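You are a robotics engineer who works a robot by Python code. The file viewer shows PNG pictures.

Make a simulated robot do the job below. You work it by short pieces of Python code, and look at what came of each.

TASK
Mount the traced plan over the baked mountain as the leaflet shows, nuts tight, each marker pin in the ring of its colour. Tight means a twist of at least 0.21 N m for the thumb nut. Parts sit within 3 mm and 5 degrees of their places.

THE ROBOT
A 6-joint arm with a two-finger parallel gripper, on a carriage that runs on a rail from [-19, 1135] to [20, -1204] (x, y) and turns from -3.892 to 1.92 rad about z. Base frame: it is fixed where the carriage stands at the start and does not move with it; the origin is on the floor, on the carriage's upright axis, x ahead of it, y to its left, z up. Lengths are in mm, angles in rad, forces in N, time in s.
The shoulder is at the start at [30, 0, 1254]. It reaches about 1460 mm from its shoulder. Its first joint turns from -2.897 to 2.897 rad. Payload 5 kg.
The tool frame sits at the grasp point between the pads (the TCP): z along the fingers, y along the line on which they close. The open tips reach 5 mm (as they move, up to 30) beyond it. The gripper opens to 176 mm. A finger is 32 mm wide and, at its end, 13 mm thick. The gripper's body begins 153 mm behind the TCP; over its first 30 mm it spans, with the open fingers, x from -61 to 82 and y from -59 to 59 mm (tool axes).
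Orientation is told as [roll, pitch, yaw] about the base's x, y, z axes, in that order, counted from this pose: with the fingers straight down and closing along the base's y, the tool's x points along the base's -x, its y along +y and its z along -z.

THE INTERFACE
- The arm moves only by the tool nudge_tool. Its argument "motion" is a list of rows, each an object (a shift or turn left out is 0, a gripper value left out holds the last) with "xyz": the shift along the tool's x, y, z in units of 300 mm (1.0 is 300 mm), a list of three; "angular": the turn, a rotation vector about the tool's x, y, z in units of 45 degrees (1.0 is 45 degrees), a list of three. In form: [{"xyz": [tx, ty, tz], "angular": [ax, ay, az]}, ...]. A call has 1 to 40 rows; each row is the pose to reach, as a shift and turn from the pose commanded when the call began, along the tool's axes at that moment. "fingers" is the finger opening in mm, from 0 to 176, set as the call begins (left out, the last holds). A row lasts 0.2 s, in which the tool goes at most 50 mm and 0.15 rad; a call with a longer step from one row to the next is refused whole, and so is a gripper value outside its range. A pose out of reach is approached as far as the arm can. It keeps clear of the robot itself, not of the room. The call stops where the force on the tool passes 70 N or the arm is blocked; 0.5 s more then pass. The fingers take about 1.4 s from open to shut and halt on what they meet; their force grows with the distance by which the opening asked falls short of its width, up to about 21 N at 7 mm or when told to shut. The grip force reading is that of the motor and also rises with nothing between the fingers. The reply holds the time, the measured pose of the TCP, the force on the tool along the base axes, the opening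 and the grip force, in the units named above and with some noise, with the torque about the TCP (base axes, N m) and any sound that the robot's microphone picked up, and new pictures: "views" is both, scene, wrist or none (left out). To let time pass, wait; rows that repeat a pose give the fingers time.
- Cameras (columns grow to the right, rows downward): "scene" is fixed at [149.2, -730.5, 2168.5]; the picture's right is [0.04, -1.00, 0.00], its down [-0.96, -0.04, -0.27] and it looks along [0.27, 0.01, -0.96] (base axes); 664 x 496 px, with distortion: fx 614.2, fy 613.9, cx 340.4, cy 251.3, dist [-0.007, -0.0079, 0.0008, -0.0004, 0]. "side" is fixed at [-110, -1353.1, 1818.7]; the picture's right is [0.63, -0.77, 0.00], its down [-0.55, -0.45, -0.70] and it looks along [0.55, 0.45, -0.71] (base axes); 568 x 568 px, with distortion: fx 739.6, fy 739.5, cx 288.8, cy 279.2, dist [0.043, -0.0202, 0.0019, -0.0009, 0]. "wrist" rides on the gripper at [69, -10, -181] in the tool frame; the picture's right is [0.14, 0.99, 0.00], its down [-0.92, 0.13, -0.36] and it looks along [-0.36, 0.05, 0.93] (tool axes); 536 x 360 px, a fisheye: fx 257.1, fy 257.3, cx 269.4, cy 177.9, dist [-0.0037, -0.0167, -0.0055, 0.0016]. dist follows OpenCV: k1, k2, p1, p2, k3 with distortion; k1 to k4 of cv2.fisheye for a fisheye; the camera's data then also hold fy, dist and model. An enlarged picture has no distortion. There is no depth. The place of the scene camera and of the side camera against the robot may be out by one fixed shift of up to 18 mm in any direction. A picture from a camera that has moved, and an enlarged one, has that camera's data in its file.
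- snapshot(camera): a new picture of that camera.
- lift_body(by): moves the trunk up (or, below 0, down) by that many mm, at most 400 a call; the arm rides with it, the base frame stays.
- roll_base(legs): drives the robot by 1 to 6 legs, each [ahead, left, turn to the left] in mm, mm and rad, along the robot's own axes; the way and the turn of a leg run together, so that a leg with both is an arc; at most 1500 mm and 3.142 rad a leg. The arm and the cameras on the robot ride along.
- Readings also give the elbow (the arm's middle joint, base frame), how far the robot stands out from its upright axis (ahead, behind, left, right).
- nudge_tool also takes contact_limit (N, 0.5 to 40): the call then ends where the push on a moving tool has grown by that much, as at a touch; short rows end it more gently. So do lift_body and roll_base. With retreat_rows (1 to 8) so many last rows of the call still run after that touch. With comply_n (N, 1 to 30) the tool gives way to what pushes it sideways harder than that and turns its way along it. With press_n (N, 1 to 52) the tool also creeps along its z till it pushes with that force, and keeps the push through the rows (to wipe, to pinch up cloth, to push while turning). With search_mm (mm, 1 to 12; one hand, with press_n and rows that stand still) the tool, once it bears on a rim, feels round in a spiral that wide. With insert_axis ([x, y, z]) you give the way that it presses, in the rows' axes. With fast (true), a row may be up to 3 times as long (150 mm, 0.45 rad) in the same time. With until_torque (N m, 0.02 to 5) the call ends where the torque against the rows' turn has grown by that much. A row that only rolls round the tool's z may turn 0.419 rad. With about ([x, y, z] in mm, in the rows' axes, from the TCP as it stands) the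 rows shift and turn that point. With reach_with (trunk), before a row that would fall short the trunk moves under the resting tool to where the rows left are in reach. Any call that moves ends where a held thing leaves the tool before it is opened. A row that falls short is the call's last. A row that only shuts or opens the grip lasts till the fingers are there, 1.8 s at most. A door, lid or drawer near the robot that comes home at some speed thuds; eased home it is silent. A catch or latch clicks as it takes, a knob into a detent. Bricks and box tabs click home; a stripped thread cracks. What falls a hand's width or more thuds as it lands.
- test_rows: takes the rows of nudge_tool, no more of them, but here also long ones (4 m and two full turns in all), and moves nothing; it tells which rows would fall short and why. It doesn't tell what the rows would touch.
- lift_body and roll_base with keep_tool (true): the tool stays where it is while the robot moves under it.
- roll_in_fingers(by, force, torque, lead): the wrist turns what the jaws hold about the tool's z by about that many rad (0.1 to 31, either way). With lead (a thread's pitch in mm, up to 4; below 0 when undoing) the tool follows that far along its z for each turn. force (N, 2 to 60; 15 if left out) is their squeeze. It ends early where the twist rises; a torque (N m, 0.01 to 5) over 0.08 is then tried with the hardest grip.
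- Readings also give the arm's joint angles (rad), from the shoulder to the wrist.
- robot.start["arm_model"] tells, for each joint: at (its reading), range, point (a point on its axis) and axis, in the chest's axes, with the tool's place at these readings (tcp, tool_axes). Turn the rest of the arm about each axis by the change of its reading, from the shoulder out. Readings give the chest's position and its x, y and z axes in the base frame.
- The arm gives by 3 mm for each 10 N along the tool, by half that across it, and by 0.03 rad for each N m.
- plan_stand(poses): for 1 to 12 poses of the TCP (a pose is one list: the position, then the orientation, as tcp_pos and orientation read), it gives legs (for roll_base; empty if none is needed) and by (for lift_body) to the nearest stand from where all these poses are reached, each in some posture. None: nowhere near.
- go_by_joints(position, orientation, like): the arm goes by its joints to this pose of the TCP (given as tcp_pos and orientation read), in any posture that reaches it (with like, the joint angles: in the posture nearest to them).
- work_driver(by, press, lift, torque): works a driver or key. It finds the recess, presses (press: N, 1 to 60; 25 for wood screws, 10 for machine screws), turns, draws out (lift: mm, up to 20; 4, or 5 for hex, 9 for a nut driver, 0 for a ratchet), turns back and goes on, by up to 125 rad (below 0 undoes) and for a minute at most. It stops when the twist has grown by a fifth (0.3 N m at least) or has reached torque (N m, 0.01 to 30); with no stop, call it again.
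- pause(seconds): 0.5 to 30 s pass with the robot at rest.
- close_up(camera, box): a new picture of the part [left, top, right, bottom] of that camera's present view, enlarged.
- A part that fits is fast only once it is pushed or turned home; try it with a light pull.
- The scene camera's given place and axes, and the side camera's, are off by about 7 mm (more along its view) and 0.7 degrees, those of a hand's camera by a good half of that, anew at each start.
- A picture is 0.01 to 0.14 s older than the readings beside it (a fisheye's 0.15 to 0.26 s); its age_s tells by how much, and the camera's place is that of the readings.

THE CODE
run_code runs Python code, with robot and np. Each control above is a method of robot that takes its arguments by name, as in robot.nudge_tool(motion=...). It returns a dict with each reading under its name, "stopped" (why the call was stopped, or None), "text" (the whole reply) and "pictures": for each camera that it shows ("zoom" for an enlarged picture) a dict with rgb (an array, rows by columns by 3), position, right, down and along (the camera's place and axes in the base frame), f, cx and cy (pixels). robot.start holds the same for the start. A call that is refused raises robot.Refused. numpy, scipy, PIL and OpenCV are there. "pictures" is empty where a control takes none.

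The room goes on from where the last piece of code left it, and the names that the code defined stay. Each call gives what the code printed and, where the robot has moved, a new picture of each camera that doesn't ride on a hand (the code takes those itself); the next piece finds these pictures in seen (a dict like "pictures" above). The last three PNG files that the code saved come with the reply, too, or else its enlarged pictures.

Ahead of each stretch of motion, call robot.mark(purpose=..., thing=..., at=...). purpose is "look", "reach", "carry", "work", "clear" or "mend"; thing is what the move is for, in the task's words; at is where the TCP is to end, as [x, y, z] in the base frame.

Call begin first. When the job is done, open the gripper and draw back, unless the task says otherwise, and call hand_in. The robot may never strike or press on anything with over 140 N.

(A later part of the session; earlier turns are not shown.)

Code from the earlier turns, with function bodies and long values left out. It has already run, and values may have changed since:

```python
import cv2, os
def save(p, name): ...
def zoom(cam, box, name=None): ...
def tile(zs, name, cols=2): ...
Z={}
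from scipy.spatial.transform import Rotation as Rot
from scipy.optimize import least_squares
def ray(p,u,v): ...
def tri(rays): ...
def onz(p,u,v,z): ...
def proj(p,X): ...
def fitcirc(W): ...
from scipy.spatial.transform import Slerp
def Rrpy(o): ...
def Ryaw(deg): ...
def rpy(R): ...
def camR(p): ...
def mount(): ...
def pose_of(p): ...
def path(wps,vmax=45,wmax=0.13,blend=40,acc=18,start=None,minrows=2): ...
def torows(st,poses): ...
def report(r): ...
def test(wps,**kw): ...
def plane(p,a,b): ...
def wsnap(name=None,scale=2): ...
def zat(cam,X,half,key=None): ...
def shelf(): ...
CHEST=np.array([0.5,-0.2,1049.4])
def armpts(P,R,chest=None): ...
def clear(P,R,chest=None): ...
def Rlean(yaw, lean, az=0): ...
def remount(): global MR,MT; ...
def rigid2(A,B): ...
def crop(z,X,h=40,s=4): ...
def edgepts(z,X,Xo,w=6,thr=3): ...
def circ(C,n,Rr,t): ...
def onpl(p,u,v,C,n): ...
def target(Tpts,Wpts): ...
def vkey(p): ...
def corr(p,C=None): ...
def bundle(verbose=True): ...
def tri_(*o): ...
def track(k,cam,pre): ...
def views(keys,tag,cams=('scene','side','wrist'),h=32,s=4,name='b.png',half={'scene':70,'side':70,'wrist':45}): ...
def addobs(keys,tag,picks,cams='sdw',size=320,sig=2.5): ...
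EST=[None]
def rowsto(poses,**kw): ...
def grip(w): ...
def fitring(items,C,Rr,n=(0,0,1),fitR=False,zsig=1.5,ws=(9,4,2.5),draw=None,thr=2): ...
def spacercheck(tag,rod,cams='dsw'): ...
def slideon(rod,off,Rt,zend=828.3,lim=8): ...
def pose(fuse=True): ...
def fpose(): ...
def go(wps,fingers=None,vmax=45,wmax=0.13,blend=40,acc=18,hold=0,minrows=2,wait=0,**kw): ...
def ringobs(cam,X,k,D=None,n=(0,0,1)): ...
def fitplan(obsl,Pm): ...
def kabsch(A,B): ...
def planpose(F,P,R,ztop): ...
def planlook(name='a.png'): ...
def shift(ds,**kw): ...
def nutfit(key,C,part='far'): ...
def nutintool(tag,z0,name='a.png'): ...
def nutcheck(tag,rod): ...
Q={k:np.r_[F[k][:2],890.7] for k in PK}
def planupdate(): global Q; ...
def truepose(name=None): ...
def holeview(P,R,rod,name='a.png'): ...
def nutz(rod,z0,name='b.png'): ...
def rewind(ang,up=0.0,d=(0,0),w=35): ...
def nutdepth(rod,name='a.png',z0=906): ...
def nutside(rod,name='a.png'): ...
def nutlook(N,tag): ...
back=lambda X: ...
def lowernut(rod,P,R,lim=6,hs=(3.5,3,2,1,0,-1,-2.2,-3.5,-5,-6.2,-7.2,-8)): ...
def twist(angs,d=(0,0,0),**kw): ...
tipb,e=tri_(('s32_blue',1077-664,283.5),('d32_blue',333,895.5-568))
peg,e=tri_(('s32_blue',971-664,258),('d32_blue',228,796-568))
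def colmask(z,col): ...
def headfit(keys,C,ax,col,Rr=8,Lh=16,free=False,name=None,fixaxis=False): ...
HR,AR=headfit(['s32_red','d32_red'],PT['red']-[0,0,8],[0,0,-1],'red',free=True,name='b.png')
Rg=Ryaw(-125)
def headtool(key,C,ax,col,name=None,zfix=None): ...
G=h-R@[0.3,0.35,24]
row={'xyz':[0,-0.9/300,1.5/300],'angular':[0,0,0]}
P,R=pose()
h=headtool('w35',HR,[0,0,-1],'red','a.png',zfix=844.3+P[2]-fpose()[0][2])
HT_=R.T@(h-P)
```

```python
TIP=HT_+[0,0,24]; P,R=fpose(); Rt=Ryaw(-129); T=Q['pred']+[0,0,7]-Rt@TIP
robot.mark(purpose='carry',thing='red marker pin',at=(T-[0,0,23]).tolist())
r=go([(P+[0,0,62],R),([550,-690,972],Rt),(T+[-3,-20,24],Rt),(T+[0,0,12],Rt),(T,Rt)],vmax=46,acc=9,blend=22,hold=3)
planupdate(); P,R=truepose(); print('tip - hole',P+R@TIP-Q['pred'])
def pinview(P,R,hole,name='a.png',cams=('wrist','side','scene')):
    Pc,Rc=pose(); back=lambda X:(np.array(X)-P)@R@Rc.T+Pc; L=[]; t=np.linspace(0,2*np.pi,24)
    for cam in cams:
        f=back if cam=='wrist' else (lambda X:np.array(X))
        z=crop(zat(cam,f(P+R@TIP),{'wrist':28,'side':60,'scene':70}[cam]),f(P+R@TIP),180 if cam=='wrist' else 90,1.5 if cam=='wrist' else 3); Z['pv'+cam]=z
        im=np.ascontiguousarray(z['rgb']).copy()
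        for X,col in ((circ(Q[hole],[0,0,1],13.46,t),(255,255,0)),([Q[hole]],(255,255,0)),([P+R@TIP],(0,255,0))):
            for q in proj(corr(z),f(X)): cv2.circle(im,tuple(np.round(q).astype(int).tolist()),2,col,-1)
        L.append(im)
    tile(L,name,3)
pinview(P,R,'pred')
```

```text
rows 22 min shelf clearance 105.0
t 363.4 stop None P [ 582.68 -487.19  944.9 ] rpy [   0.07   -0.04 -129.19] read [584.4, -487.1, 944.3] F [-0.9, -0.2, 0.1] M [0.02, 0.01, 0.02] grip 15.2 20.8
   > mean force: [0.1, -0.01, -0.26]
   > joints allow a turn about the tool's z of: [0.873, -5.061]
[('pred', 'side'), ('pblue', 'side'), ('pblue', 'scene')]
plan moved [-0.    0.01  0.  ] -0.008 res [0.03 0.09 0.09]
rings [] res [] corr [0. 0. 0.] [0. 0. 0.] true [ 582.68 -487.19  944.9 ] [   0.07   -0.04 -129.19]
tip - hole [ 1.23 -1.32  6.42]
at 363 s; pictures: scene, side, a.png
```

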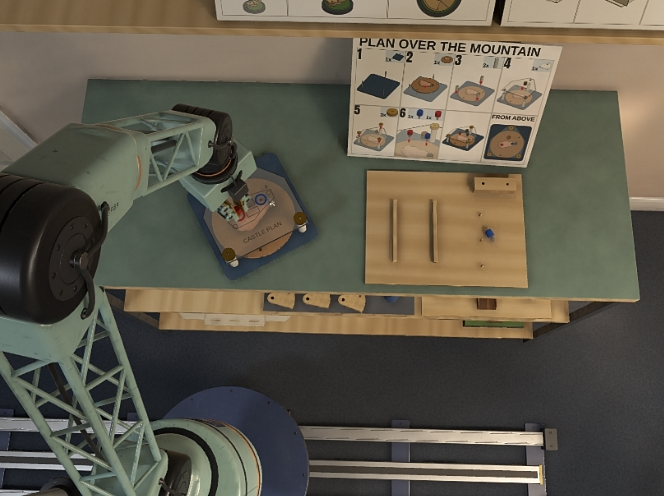

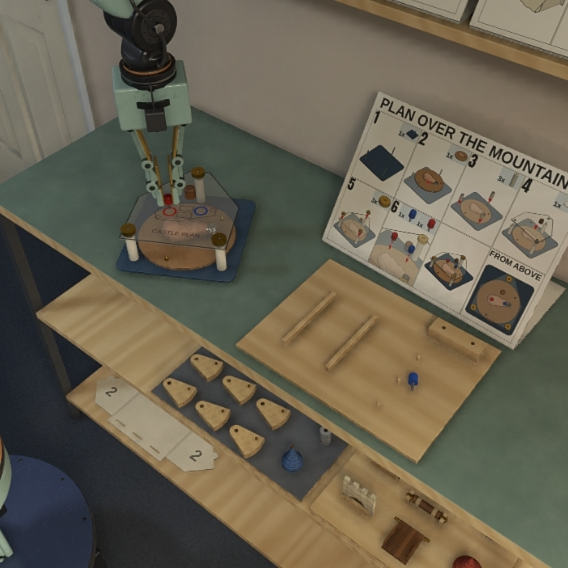

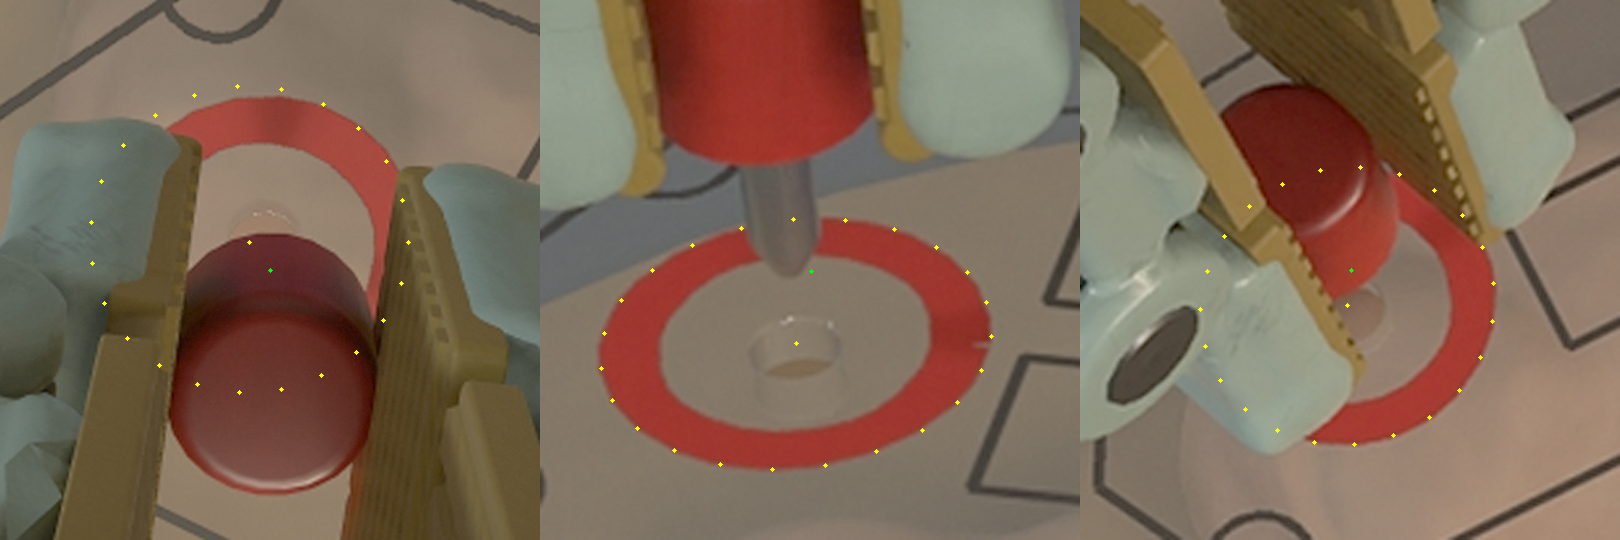

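```python
hw=onz(corr(Z['pvwrist']),266,252,890.7); off=P+R@TIP-hw; print('wrist offset',off)
print('side offset',onz(corr(Z['pvside']),248,270,897.1)-Q['pred'])
assert np.linalg.norm(off[:2])<2
d=-off[:2]*0.6
r=shift([[d[0],d[1],-q] for q in (2,4,6,8,10,12.5,15,17.5,19.5,21,22,23,23.5)],contact_limit=5)
P,R=pose(); print('tip - hole',P+R@TIP-Q['pred']); pinview(P,R,'pred')
```

```text
wrist offset [0.44 0.19 6.42]
side offset [ 0.28 -0.01  6.4 ]
t 366.6 stop stopped in row 13: the force on the tool changed by as much as was asked; the commanded pose now lies on the row's line, as far along as the tool got P [ 582.58 -487.2   923.73] rpy [  -0.02   -0.08 -129.19] read [583.6, -485.6, 923.2] F [-2.2, -0.3, 0.7] M [-0.01, 0.01, -0.01] grip 15.2 20.7
   > joints allow a turn about the tool's z of: [0.873, -5.061]
   > stopped in row 13: the force on the tool changed by as much as was asked; the commanded pose now lies on the row's line, as far along as the tool got
tip - hole [  1.06  -1.31 -14.76]
at 367 s; pictures: scene, side, a.png
```

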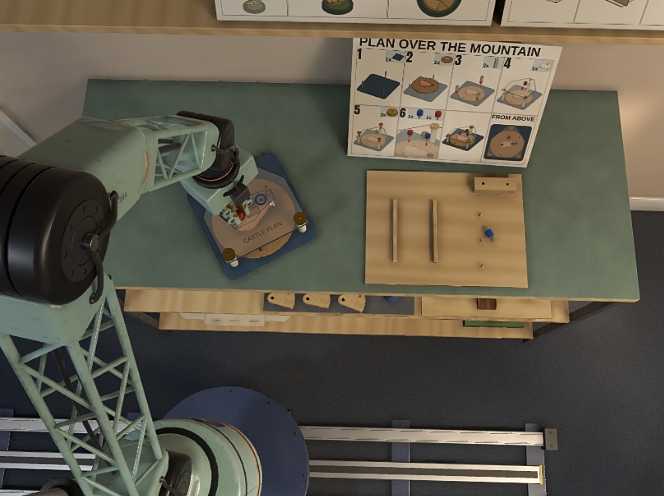

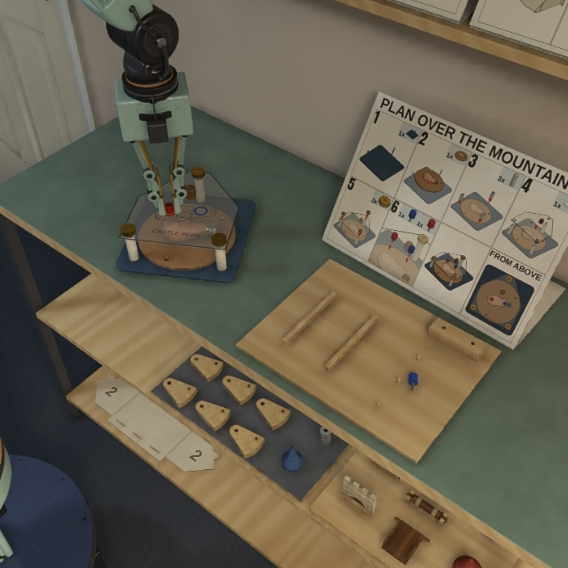

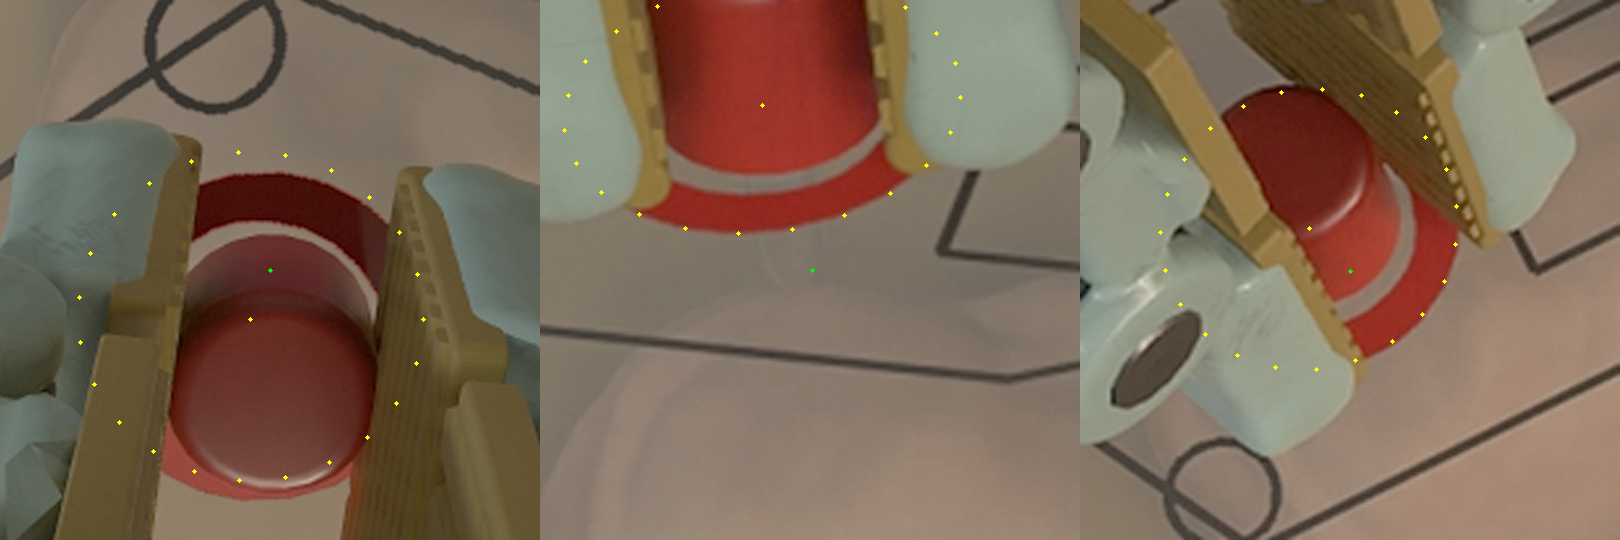

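```python
AM=robot.start['arm_model']; JI=[0,1,3,4,5,6]
def fk(q,chest):
    Rm=np.eye(3); t=np.zeros(3); pts=[]
    for i in JI:
        p=np.array(AM['point'][i]); a=np.array(AM['axis'][i]); pts.append(Rm@p+t+chest)
        Rj=Rot.from_rotvec(a*(q[i]-AM['at'][i])).as_matrix(); t=t+Rm@(p-Rj@p); Rm=Rm@Rj
    return Rm@np.array(AM['tcp'])+t+chest,Rm@np.array(AM['tool_axes']).T,pts
def ik(P,R,q0,chest):
    def f(x):
        q=np.zeros(7); q[JI]=x; p,r,_=fk(q,chest); return np.r_[p-P,300*Rot.from_matrix(r@R.T).as_rotvec()]
    s=least_squares(f,np.array(q0)[JI]); q=np.zeros(7); q[JI]=s.x; return q,np.linalg.norm(s.fun)
q=np.array(r['joint angles']); print(q,fk(q,CHEST)[0])
HB=np.array([582.6,-1041.6,836.6]); AZ=-150.3; TH=3
U=np.array([np.cos(np.radians(AZ)),np.sin(np.radians(AZ)),0])
Rb=Rlean(AZ,TH,AZ); HTb=np.array([-15.0,0,25.0]); Gb=HB-Rb@HTb; print(Gb,[Gb+Rb@[x,0,29.5] for x in (-16,16)],clear(Gb,Rb))
def Rside(az,th):
    a=np.radians(az); t=np.radians(th); z=np.array([np.cos(a)*np.cos(t),np.sin(a)*np.cos(t),-np.sin(t)]); x=np.array([np.cos(a)*np.sin(t),np.sin(a)*np.sin(t),np.cos(t)]); return np.c_[x,np.cross(z,x),z]
qg,e=ik(Gb,Rb,q+[0.7,0,0,0,0,0,-0.3],CHEST); print('grasp',qg,e)
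for cy,cz in ((-391,1050),(-391,1350),(-150,1050),(-50,1050),(-100,1200)):
    ch=np.array([-cy*0.0175,cy,cz])
    for az in (25,15,5):
        Ri=Rside(az,TH); Ti=Q['pblue']+[0,0,8]-Ri@HTb
        st,ps=path([(Ti+[-20,-20,60],Ri),(Ti,Ri)],start=(Gb+[0,cy+391,120],Rb)); qq=qg.copy(); L=[]
        for p_,R_ in ps: qq,e=ik(p_,R_,qq,ch); L.append(qq)
        L=np.array(L); print(cy,cz,az,'end',qq,'max',abs(L).max(0)[[3,4,5,6]],'min q6',round(L[:,5].min(),2),round(e,2))
```

```text
[0.17 0.37 0.   2.24 0.   0.53 2.08] [ 582.87 -490.15  921.96]
[  596.75 -1033.53   860.78] [array([  581.53, -1042.21,   832.16]), array([  609.29, -1026.38,   830.48])] (126.7, 43.8)
grasp [ 0.83  0.77  0.    1.57 -0.07  0.82  1.84] 6.182751067225072e-13
-391 1050 25 end [ 0.84  0.99  0.    2.63  1.86  1.66 -0.46] max [2.65 1.86 1.66 1.8 ] min q6 0.76 0.0
-391 1050 15 end [ 0.77  1.06  0.    2.75  2.04  1.85 -0.58] max [2.77 2.04 1.85 1.8 ] min q6 0.68 0.0
-391 1050 5 end [ 0.64  1.15  0.    2.85  2.24  2.13 -0.63] max [2.88 2.24 2.13 1.81] min q6 0.61 0.0
-391 1350 25 end [ 0.84  1.54  0.    2.28  1.84  1.71 -0.65] max [2.37 1.85 1.71 1.82] min q6 0.42 0.0
-391 1350 15 end [ 0.77  1.6   0.    2.36  2.    1.92 -0.73] max [2.46 2.03 1.92 1.82] min q6 0.37 0.0
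-391 1350 5 end [ 0.64  1.67  0.    2.43  2.19  2.19 -0.72] max [2.54 2.21 2.19 1.83] min q6 0.33 0.0
-150 1050 25 end [1.11 0.93 0.   2.21 1.6  1.52 0.  ] max [2.21 1.6  1.52 1.8 ] min q6 0.85 0.0
-150 1050 15 end [ 1.09  0.93  0.    2.34  1.79  1.55 -0.12] max [2.34 1.79 1.55 1.8 ] min q6 0.78 0.0
-150 1050 5 end [ 1.05  0.94  0.    2.46  2.    1.63 -0.24] max [2.47 2.   1.63 1.81] min q6 0.7 0.0
-50 1050 25 end [1.17 0.96 0.   2.01 1.53 1.53 0.18] max [2.01 1.53 1.53 1.8 ] min q6 0.89 0.0
-50 1050 15 end [1.17 0.94 0.   2.15 1.71 1.51 0.06] max [2.15 1.71 1.51 1.8 ] min q6 0.82 0.0
-50 1050 5 end [ 1.14  0.93  0.    2.28  1.92  1.54 -0.06] max [2.28 1.92 1.54 1.81] min q6 0.74 0.0
-100 1200 25 end [ 1.14  1.18  0.    2.01  1.57  1.52 -0.05] max [2.03 1.57 1.52 1.81] min q6 0.66 0.0
-100 1200 15 end [ 1.13  1.18  0.    2.14  1.75  1.55 -0.18] max [2.16 1.75 1.55 1.81] min q6 0.61 0.0
-100 1200 5 end [ 1.1   1.2   0.    2.26  1.95  1.64 -0.3 ] max [2.29 1.95 1.64 1.82] min q6 0.55 0.0
at 367 s; pictures: none, as the robot has not moved
```

```python
P,R=fpose(); EST[0]=(P,Rot.from_matrix(np.array([R,Rt])).mean().as_matrix())
robot.mark(purpose='clear',thing='red marker pin',at=[P[0],P[1],955])
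r=go([([P[0],P[1],955],Rt)],fingers=25,vmax=20,acc=10,wait=1)
robot.mark(purpose='reach',thing='blue marker pin',at=Gb.tolist())
r=go([([586,-650,958],Ryaw(-135)),(Gb+[0,25,48],Rb),(Gb+[0,0,22],Rb)],vmax=46,wmax=0.148,acc=12,blend=22,hold=3)
zat('wrist',HB,40,'w36'); zat('side',HB+[0,0,10],60,'d36'); zat('side',Q['pred'],60,'d36r')
tile([Z['w36'],Z['d36'],Z['d36r']],'a.png',3)
```

```text
rows 4 min shelf clearance 104.0
t 368.4 stop None P [ 583.9  -486.2   954.42] rpy [   0.13    0.11 -129.22] read [583.9, -485.6, 954.3] F [-0.8, 0.4, 0.2] M [0.0, -0.06, 0.04] grip 25.2 0.0
   > joints allow a turn about the tool's z of: [0.873, -5.061]
rows 16 min shelf clearance 92.7
t 372.2 stop None P [  595.45 -1032.99   882.1 ] rpy [   0.1    -3.05 -150.2 ] read [596.9, -1032.6, 879.8] F [-0.5, 0.9, 1.1] M [-0.04, 0.01, 0.03] grip 25.6 0.0
   > mean force: [0.21, -0.5, -0.03]
   > joints allow a turn about the tool's z of: [1.047, -4.712]
at 372 s; pictures: scene, side, a.png
```

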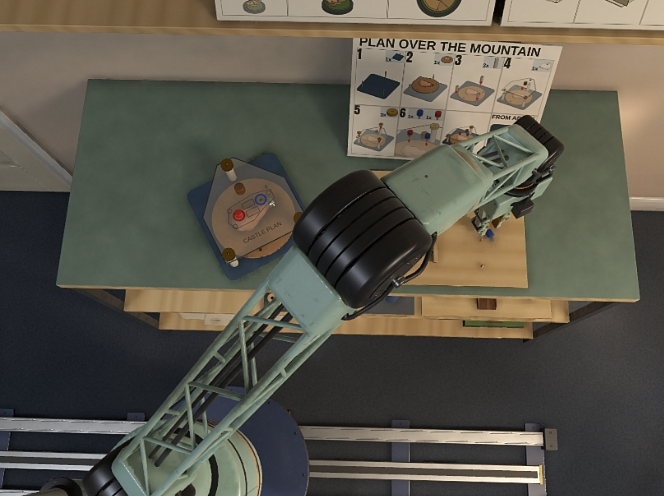

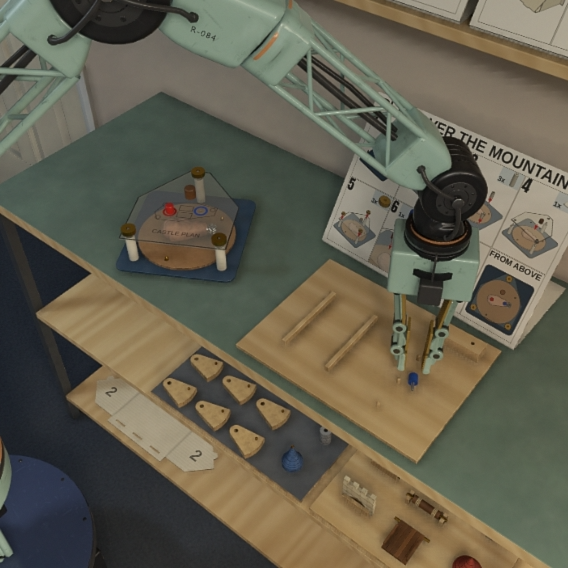

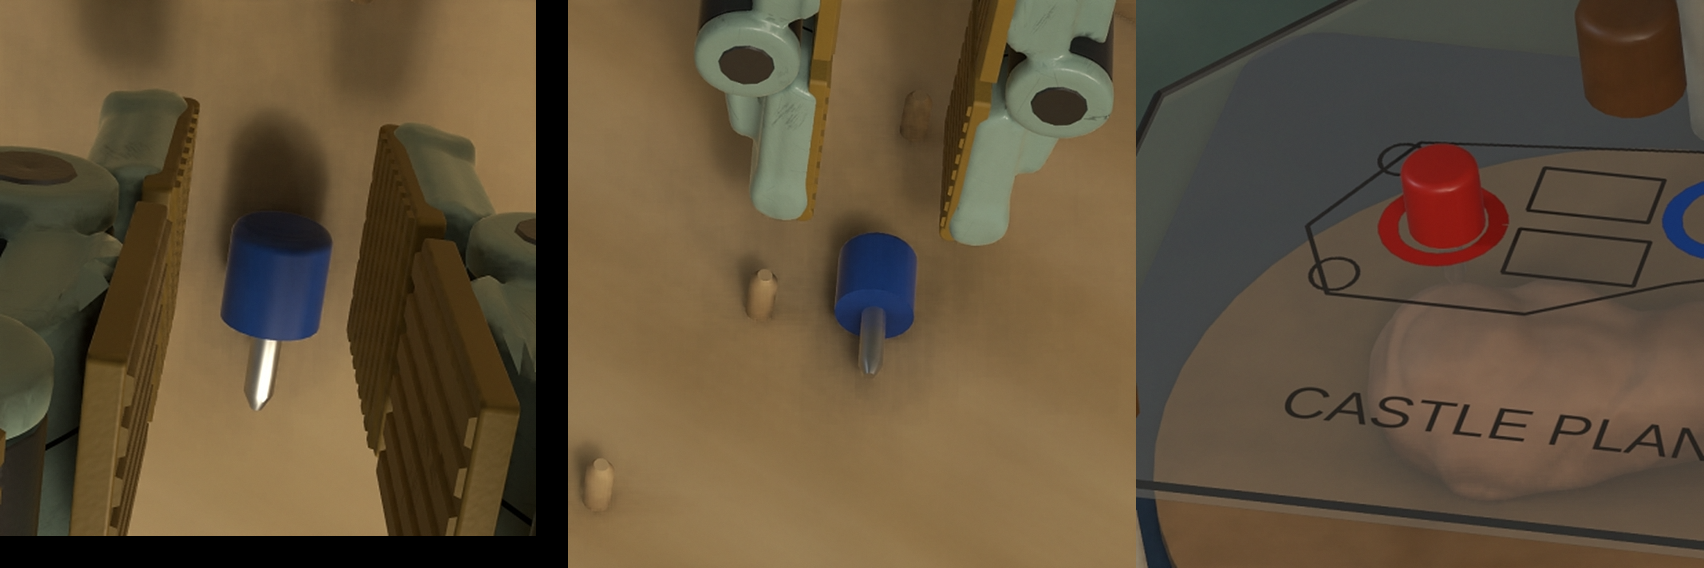

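```python
Pc,Rc=pose(); cw=corr(Z['w36']); cd=corr(Z['d36'])
for (u,v),xx in (((199,100),16),((381,126),16),((347,333),-16)):
    o,d=ray(cw,u,v); ot=Rc.T@(o-Pc); dt=Rc.T@d; print(ot+dt*(xx+0.3-ot[0])/dt[0])
print('pin tip now',onz(cd,870.5-568,374,836.8)-tipb)
hw,aw=headfit(['w36'],HB,U,'blue',Rr=7.9,fixaxis=True); o=cw['position']
def fr(x):
    out=[]
    for X,d in ((tipb,ray(cw,257,407.5)[1]),(HB,(hw-o)/np.linalg.norm(hw-o))): out.append(np.cross(X-o-x,d)/0.3)
    for (u,v),yy in (((811-568,219),-12.8),((941-568,238),12.8)):
        o2,d=ray(cd,u,v); out.append(np.cross(Pc+x+Rc@[-15.5,yy,29]-o2,d)/0.5)
    return np.concatenate(out+[x/1.5])
s=least_squares(fr,np.zeros(3)); print(s.x,s.fun); P=Pc+s.x
print('head in tool',Rc.T@(HB-P),'tip',Rc.T@(tipb-P),'peg',Rc.T@(peg-P),'low corner z',(P+Rc@[16,0,29.5])[2])
```

```text
[ 16.3  -12.56  28.15]
[16.3  13.29 27.12]
[-15.7   13.41  27.4 ]
pin tip now [ 0.42  0.04 -0.26]
head centre [  569.73 -1053.56   805.63] axis [-0.869, -0.495, 0.0] R,L [ 7.99 15.99] med px 1.47
[ 1.08  2.53 -0.82] [ 0.59 -2.35  0.5  -2.32  1.89  0.3  -0.39 -0.45 -0.43 -1.62 -0.47 -1.33  0.72  1.68 -0.55]
head in tool [-15.22   2.67  45.56] tip [-39.32   2.67  46.38] peg [-20.74 -20.19  41.94] low corner z 850.9710080871547
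at 372 s; pictures: none, as the robot has not moved
```

```python
def fr(x):
    out=[]
    for X,d in ((tipb,ray(cw,257,407.5)[1]),(HB,ray(cw,276.5,275)[1])): out.append(np.cross(X-o-x,d)/0.3)
    for (u,v),yy in (((811-568,219),-12.45),((941-568,238),13.15)):
        o2,d=ray(cd,u,v); out.append(np.cross(Pc+x+Rc@[-15.7,yy,27.8]-o2,d)/0.5)
    return np.concatenate(out+[x/1.5])
s=least_squares(fr,np.zeros(3)); print(s.x,s.fun); P=Pc+s.x
print('head in tool',Rc.T@(HB-P),'peg',Rc.T@(peg-P))
G=HB-Rc@[-14.8,0.0,24.0]; print(G-P,'low corner z',(G+Rc@[16,0,29])[2])
assert np.linalg.norm((G-P)[:2])<4 and -24<(G-P)[2]<-18
EST[0]=(P,Rc)
r=rowsto([(G+[0,0,q],Rc) for q in (19,16,13,10,7,4.5,2.5,1,0,0,0)],fingers=22,contact_limit=3)
zat('wrist',HB,40,'w37'); zat('side',HB+[0,0,10],60,'d37'); zat('scene',HB,70,'s37')
tile([Z['w37'],crop(Z['d37'],HB,140,2),crop(Z['s37'],HB,140,2)],'a.png',3)
```

```text
[ 0.41  2.19 -0.97] [-0.26 -0.57  0.3  -0.66  0.39  0.12  0.15 -0.21  0.03 -1.05 -0.21 -0.83  0.27  1.46 -0.64]
head in tool [-14.48   2.71  45.37] peg [-20.   -20.15  41.75]
[  0.66  -2.79 -21.36] low corner z 829.9687860903069
t 374.6 stop None P [  596.2  -1034.96   860.6 ] rpy [   0.05   -3.05 -150.27] read [597.0, -1035.2, 860.7] F [-0.1, -0.2, 0.0] M [-0.02, 0.0, -0.01] grip 22.4 0.1
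   > mean force: [-0.24, -0.09, -0.04]
   > joints allow a turn about the tool's z of: [1.047, -4.712]
at 375 s; pictures: scene, side, a.png
```

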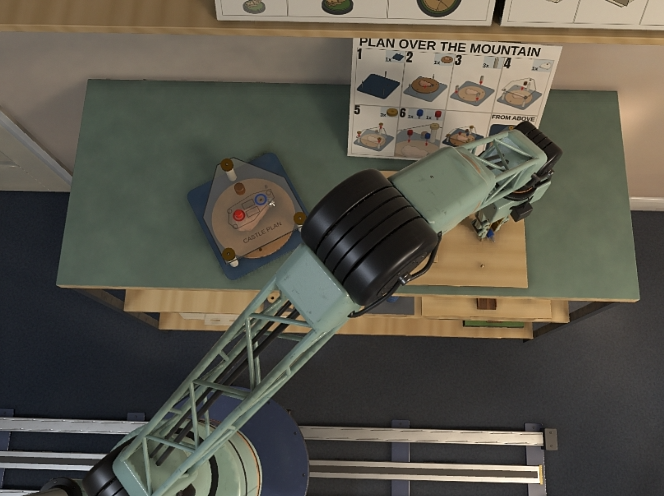

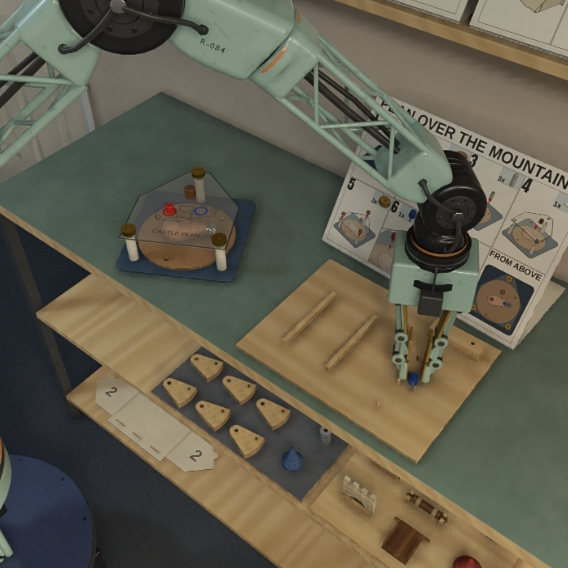

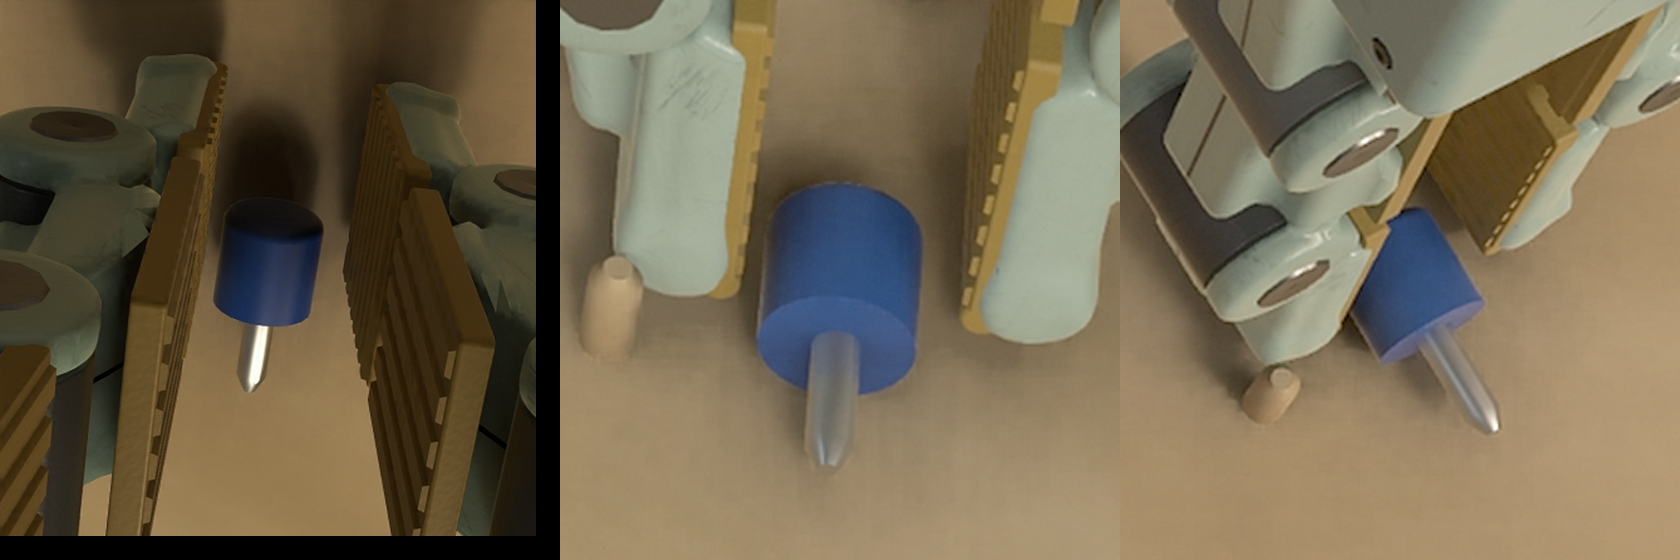

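```python
Z['d37c']=crop(Z['d37'],HB,140,2); Z['s37c']=crop(Z['s37'],HB,140,2); Wd=np.cross([0,0,1],U); Bm=np.array([U,Wd,[0,0,1]])
X,e=tri_(('d37c',963-560,330),('s37c',1486-1120,253)); print('right corner in pin frame',Bm@(X-HB),e)
X,e=tri_(('d37c',737-560,295),('s37c',1343-1120,328)); print('left corner in pin frame',Bm@(X-HB),e)
X,e=tri_(('d37c',829-560,464),('s37c',1496-1120,432)); print('tip',Bm@(X-HB),e)
```

```text
right corner in pin frame [ 1.57 13.14 -3.03] [0.22 0.22]
left corner in pin frame [  2.05 -10.05  -1.81] [0.2 0.2]
tip [24.49 -0.07  1.47] [0.15 0.15]
at 375 s; pictures: none, as the robot has not moved
```

```python
row={'xyz':[0,0,1.5/300],'angular':[0,0,0]}
r=report(robot.nudge_tool(motion=[row]*3,fingers=0)); EST[0]=None
zat('wrist',HB,40,'w38'); Z['d38']=crop(zat('side',HB+[0,0,10],60),HB,140,2); Z['s38']=crop(zat('scene',HB,70),HB,140,2)
tile([Z['w38'],Z['d38'],Z['s38']],'a.png',3)
```

```text
t 375.3 stop None P [  596.62 -1035.83   859.28] rpy [   0.11   -3.03 -150.43] read [597.2, -1034.5, 859.3] F [0.6, 0.3, -0.2] M [0.02, -0.01, -0.03] grip 15.7 21.1
   > mean force: [-0.39, 0.34, 0.35]
   > joints allow a turn about the tool's z of: [1.047, -4.712]
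at 375 s; pictures: scene, side, a.png
```

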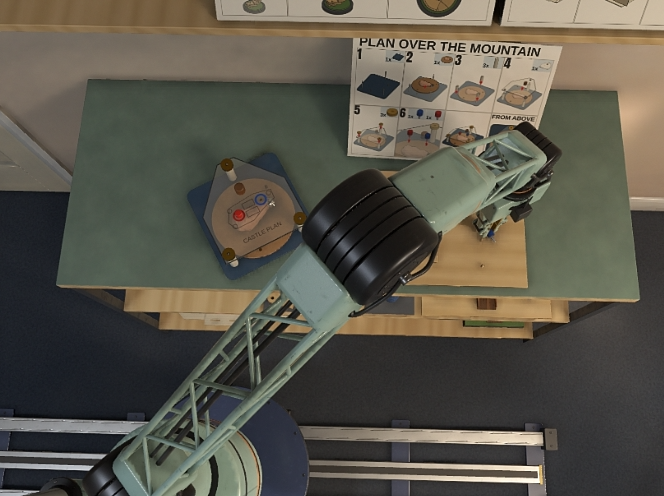

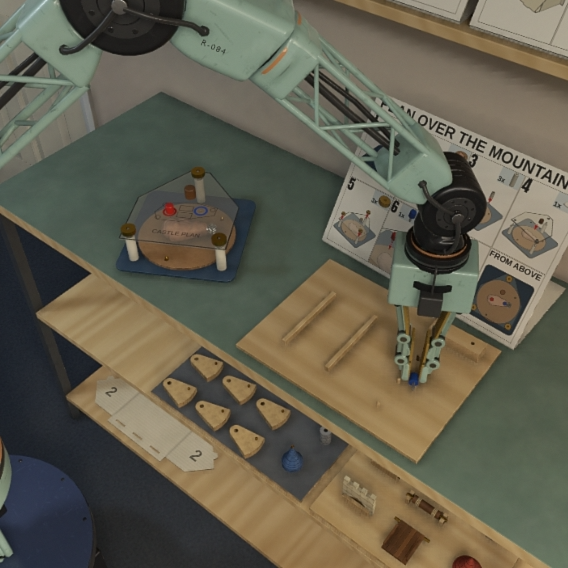

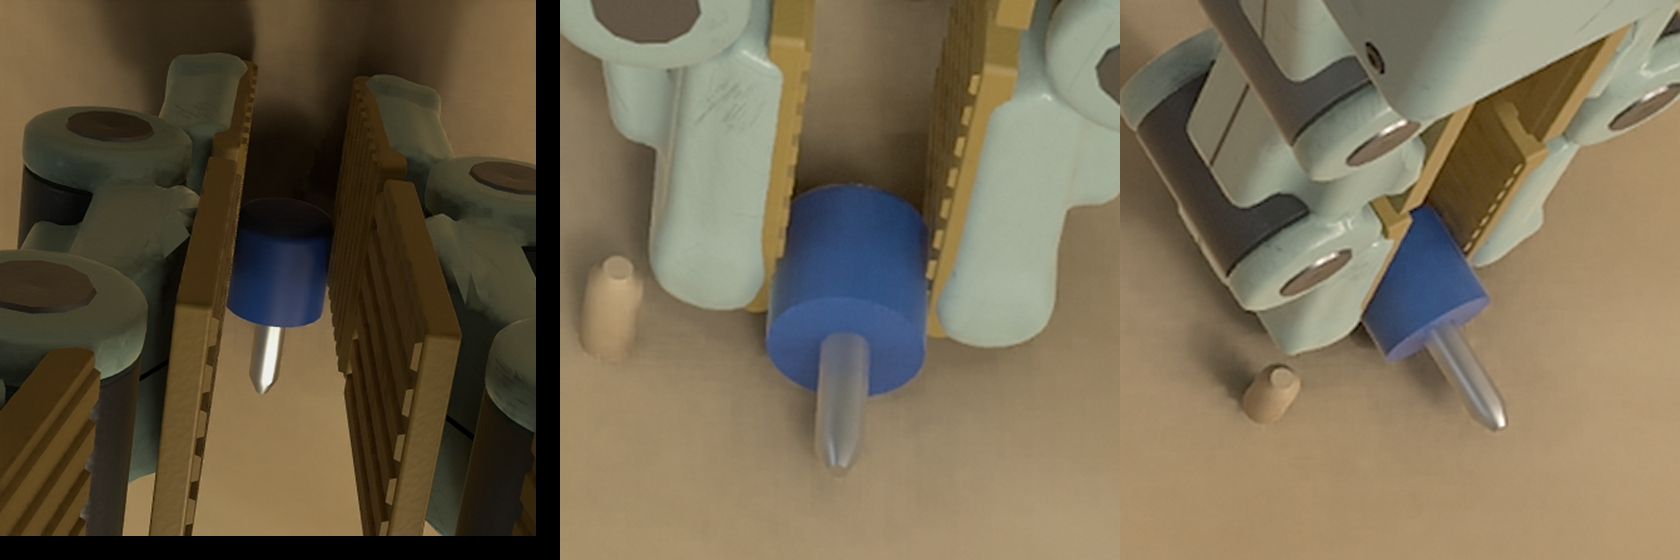

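```python
Pc,Rc=pose(); P,R=fpose()
tw=onz(corr(Z['w38']),262.5,391,836.8+Pc[2]-P[2]); TIP=Rc.T@(tw-Pc); AX=Rc.T@U; HTb=TIP-24*AX; print(TIP,HTb,AX)
Ri=Rside(17,3); Ti=Q['pblue']+[0,0,8]-Ri@TIP
Rm=Slerp([0,1],Rot.from_matrix(np.array([R,Ri])))(0.3).as_matrix()
robot.mark(purpose='carry',thing='blue marker pin',at=(Ti-[0,0,24]).tolist())
r=go([(P+[0,0,30],R),([590,-1000,975],Rm)],vmax=25,wmax=0.11,acc=7,blend=15)
r=report(robot.roll_base(legs=[[0,250,0]])); EST[0]=None; CHEST[:]=r['chest position']; print(CHEST,r['joint angles'])
wps=[([590,-610,985],Rside(19,8)),(Ti+[0,-4,26],Ri),(Ti,Ri)]
st,ps=path(wps,vmax=30,wmax=0.12,acc=7,blend=16,start=fpose()); print(robot.test_rows(motion=torows(st,ps))['text'])
qq=np.array(r['joint angles'])
for p_,R_ in ps: qq,e=ik(p_,R_,qq,CHEST); print(p_+R_@TIP,p_+R_@[-61,0,-153],p_+R_@[0,0,-333],qq)
Pc,Rc=pose(); save(zat('wrist',Pc+Rc@HTb,40,'w39'),'a.png')
```

```text
[-38.49   0.79  24.56] [-14.52   0.74  23.29] [-1.    0.    0.05]
rows 9 min shelf clearance 111.9
t 377.5 stop None P [  590.91 -1002.65   976.27] rpy [   2.5    24.21 -153.01] read [590.0, -1002.1, 976.2] F [0.9, -0.4, 1.0] M [-0.04, -0.03, 0.0] grip 15.7 20.8
   > joints allow a turn about the tool's z of: [1.571, -4.189]
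t 379.5 stop None P [ 588.08 -750.69  975.3 ] rpy [   2.3    24.14 -152.74] read [588.7, -749.7, 974.1] F [-0.3, -0.4, 1.2] M [0.04, 0.0, 0.02] grip 15.7 20.5
[   1.7 -142.9 1049.8] [1.002, 0.604, 0.0, 1.7, 0.574, 0.834, 1.293]
every row is in reach
[ 567.44 -760.68  936.37] [ 478.8  -797.09 1087.54] [ 456.85 -800.07 1276.3 ] [1.   0.6  0.   1.71 0.6  0.83 1.27]
[ 569.03 -753.75  935.78] [ 474.24 -792.51 1082.57] [ 444.71 -798.82 1270.22] [1.01 0.6  0.   1.73 0.66 0.83 1.21]
[ 571.69 -742.48  934.99] [ 467.29 -784.8  1074.07] [ 425.54 -796.43 1259.12] [1.03 0.59 0.   1.77 0.77 0.84 1.11]
[ 575.55 -726.82  934.24] [ 458.68 -773.59 1061.47] [ 400.27 -792.27 1241.36] [1.05 0.59 0.   1.82 0.92 0.86 0.98]
[ 580.35 -708.16  933.89] [ 450.06 -759.38 1045.41] [ 372.47 -785.92 1216.86] [1.08 0.6  0.   1.88 1.07 0.91 0.83]
[ 585.31 -689.48  934.16] [ 443.33 -744.2  1028.41] [ 347.51 -777.92 1189.05] [1.11 0.61 0.   1.94 1.21 0.97 0.69]
[ 590.35 -670.83  935.07] [ 438.58 -728.05 1010.74] [ 325.75 -768.15 1158.33] [1.13 0.63 0.   2.   1.33 1.05 0.56]
[ 595.43 -652.24  936.6 ] [ 435.9  -710.92  992.66] [ 307.49 -756.52 1125.15] [1.15 0.66 0.   2.05 1.44 1.14 0.45]
[ 600.46 -633.73  938.77] [ 435.31 -692.81  974.45] [ 293.   -742.97 1090.  ] [1.16 0.7  0.   2.1  1.52 1.24 0.35]
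[ 605.37 -615.35  941.55] [ 436.84 -673.75  956.37] [ 282.48 -727.44 1053.39] [1.17 0.74 0.   2.14 1.58 1.35 0.26]
[ 610.34 -592.76  940.21] [ 440.52 -649.3   940.23] [ 278.61 -703.98 1023.4 ] [1.16 0.78 0.   2.19 1.64 1.43 0.17]
[ 615.53 -564.44  932.78] [ 445.05 -618.56  926.33] [ 279.64 -671.84 1003.28] [1.13 0.8  0.   2.25 1.69 1.47 0.08]
[ 619.63 -541.77  925.36] [ 448.79 -593.92  913.96] [ 280.83 -646.    986.05] [1.11 0.83 0.   2.3  1.73 1.51 0.01]
[ 621.06 -532.41  913.61] [ 450.14 -583.86  900.47] [ 281.32 -635.49  970.85] [ 1.1   0.85  0.    2.31  1.74  1.52 -0.03]
[ 621.1  -530.54  902.81] [ 450.18 -581.97  889.62] [ 281.33 -633.59  959.96] [ 1.1   0.87  0.    2.31  1.75  1.53 -0.05]
[ 621.1  -529.91  898.7 ] [ 450.18 -581.34  885.51] [ 281.33 -632.96  955.85] [ 1.1   0.88  0.    2.31  1.75  1.53 -0.05]
at 380 s; pictures: scene, side, a.png
```

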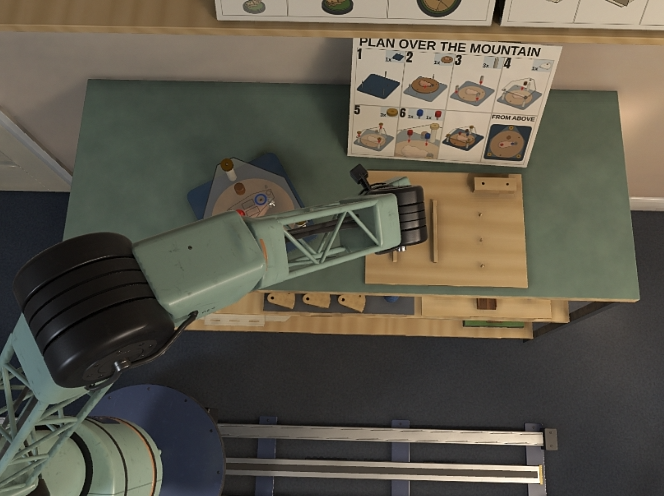

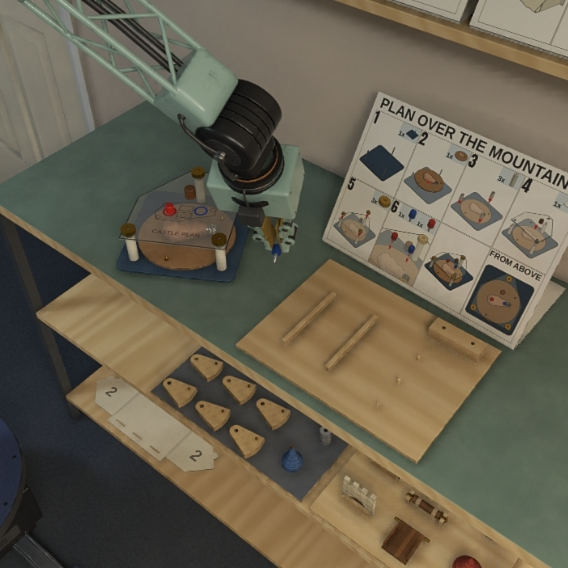

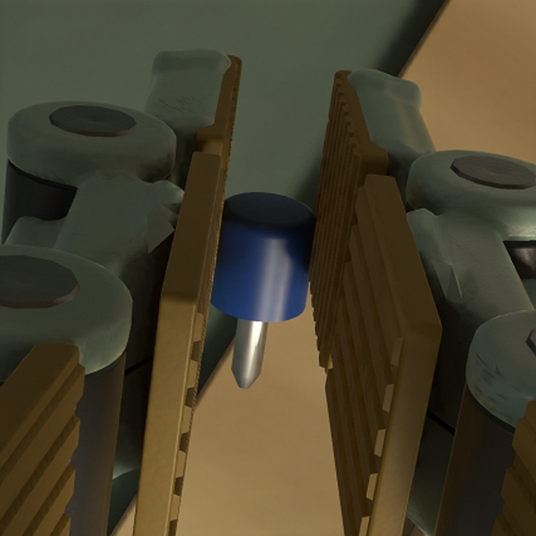

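```python
wps[-1]=(Ti+[0,0,1.5],Ri)
r=go(wps,vmax=30,wmax=0.12,acc=7,blend=16,hold=3)
P,R=pose(); print('tip - hole',P+R@TIP-Q['pblue'],'axis',R@AX); pinview(P,R,'pblue'); wsnap('b.png');
```

```text
rows 16 min shelf clearance 225.6
t 383.4 stop None P [ 599.19 -536.85  941.08] rpy [  -5.49   87.   -168.45] read [600.9, -534.7, 940.1] F [-1.1, 0.0, 0.2] M [0.01, 0.02, -0.01] grip 15.7 20.9
   > mean force: [-0.08, 0.12, 0.02]
   > joints allow a turn about the tool's z of: [2.967, -2.967]
tip - hole [-0.21 -0.91 10.66] axis [-0.  0. -1.]
at 383 s; pictures: scene, side, a.png, b.png
```

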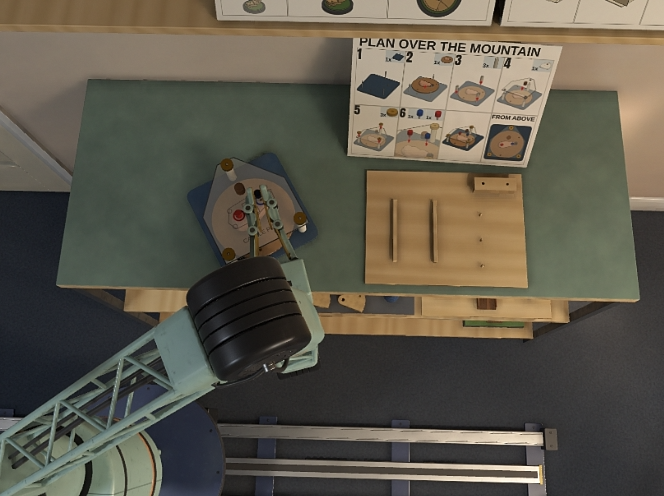

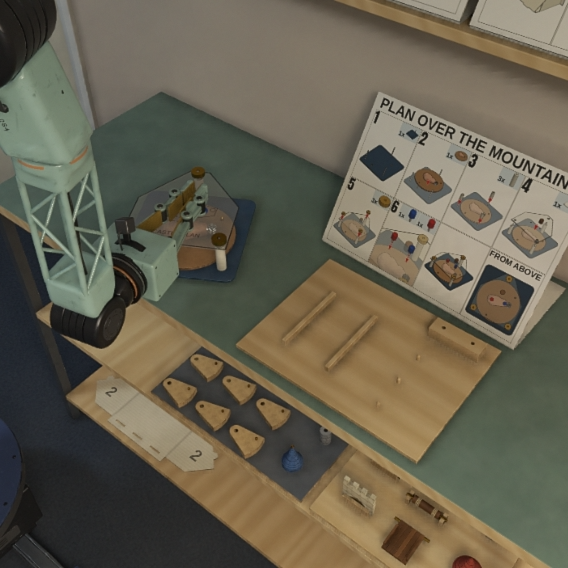

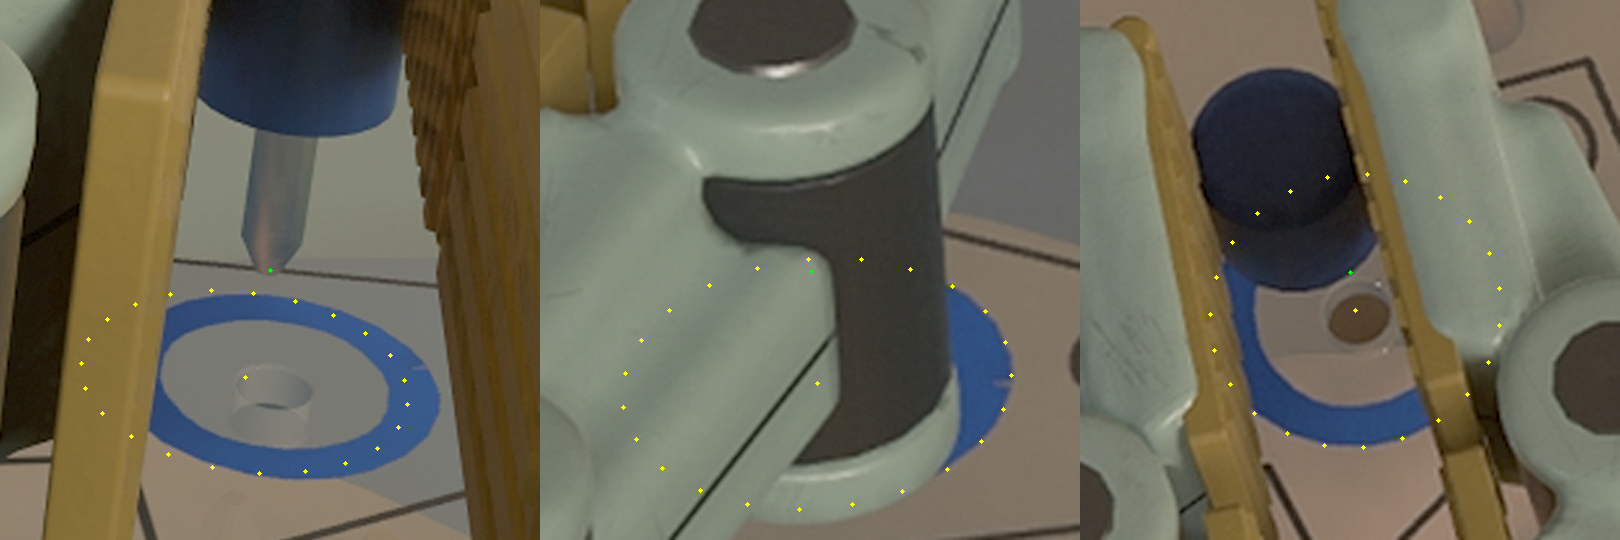

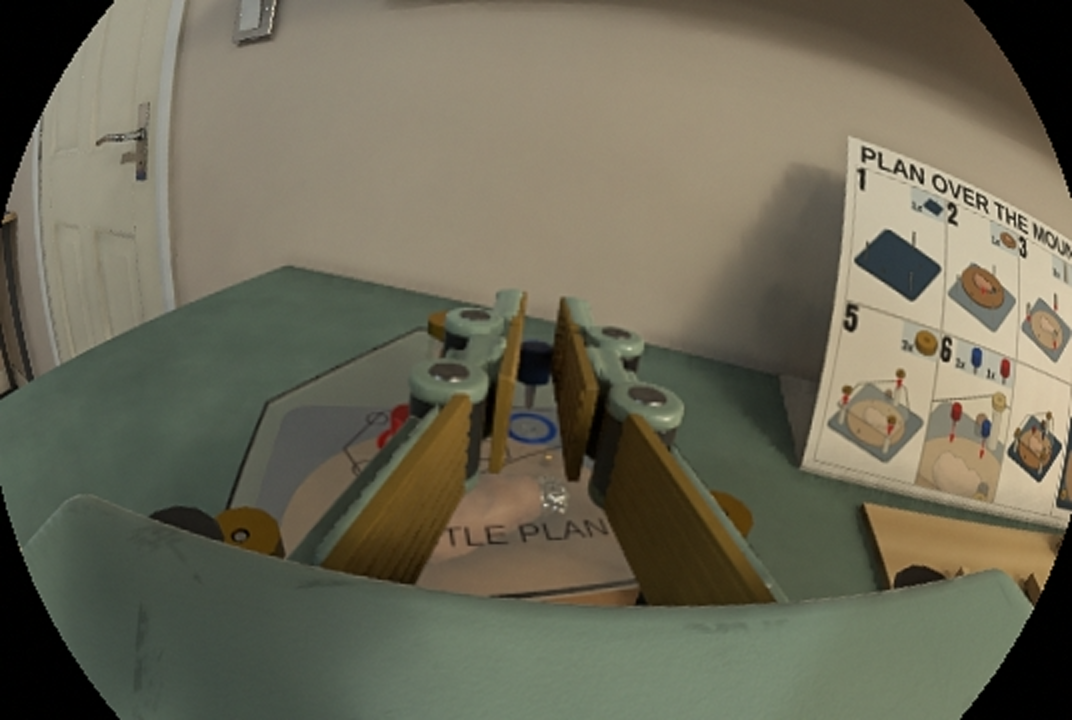

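```python
Pc,Rc=pose(); D={}; tp=Pc+Rc@TIP
ht,rr=fitring([('pvscene','far')],onz(corr(Z['pvscene']),194,150,tp[2]+31),8,zsig=0.01,ws=(10,5,3),draw=D)
hb,rr=fitring([('pvscene','near')],ht-[0,0,15],8,zsig=0.01,ws=(10,5,3),draw=D)
hw,rr=fitring([('pvwrist','all')],onz(corr(Z['pvwrist']),274,382,890.7),9.4,fitR=True,zsig=0.01,ws=(5,3,2),draw=D)
print('top-bottom',ht-hb)
os_=corr(Z['pvscene'])['position']; ow=corr(Z['pvwrist'])['position']; un=lambda v:v/np.linalg.norm(v)
def fr(x): return np.r_[np.cross(Q['pblue']-ow-x,un(hw-ow))/0.15,np.cross(tp+x+[0,0,16]-os_,un(hb-os_))/0.2,np.cross(tp+x+[0,0,31]-os_,un(ht-os_))/0.4,x/2]
s=least_squares(fr,np.zeros(3)); off=tp+s.x-Q['pblue']; print(s.x,s.fun,'tip - hole',off)
tile(list(D.values()),'a.png')
```

```text
ring [ 620.6  -528.21  932.36    8.  ] n 30 med 0.034
ring [ 620.84 -528.09  917.36    8.  ] n 27 med 0.025
ring [ 621.65 -532.27  890.7     9.51] n 72 med 0.049
top-bottom [-0.24 -0.12 15.  ]
[ 0.06  2.61 -0.39] [ 0.35 -0.04  0.53  0.83 -0.17  0.29  0.14  0.46  0.13  0.03  1.31 -0.2 ] tip - hole [-0.15  1.7  10.27]
at 383 s; pictures: a.png
```

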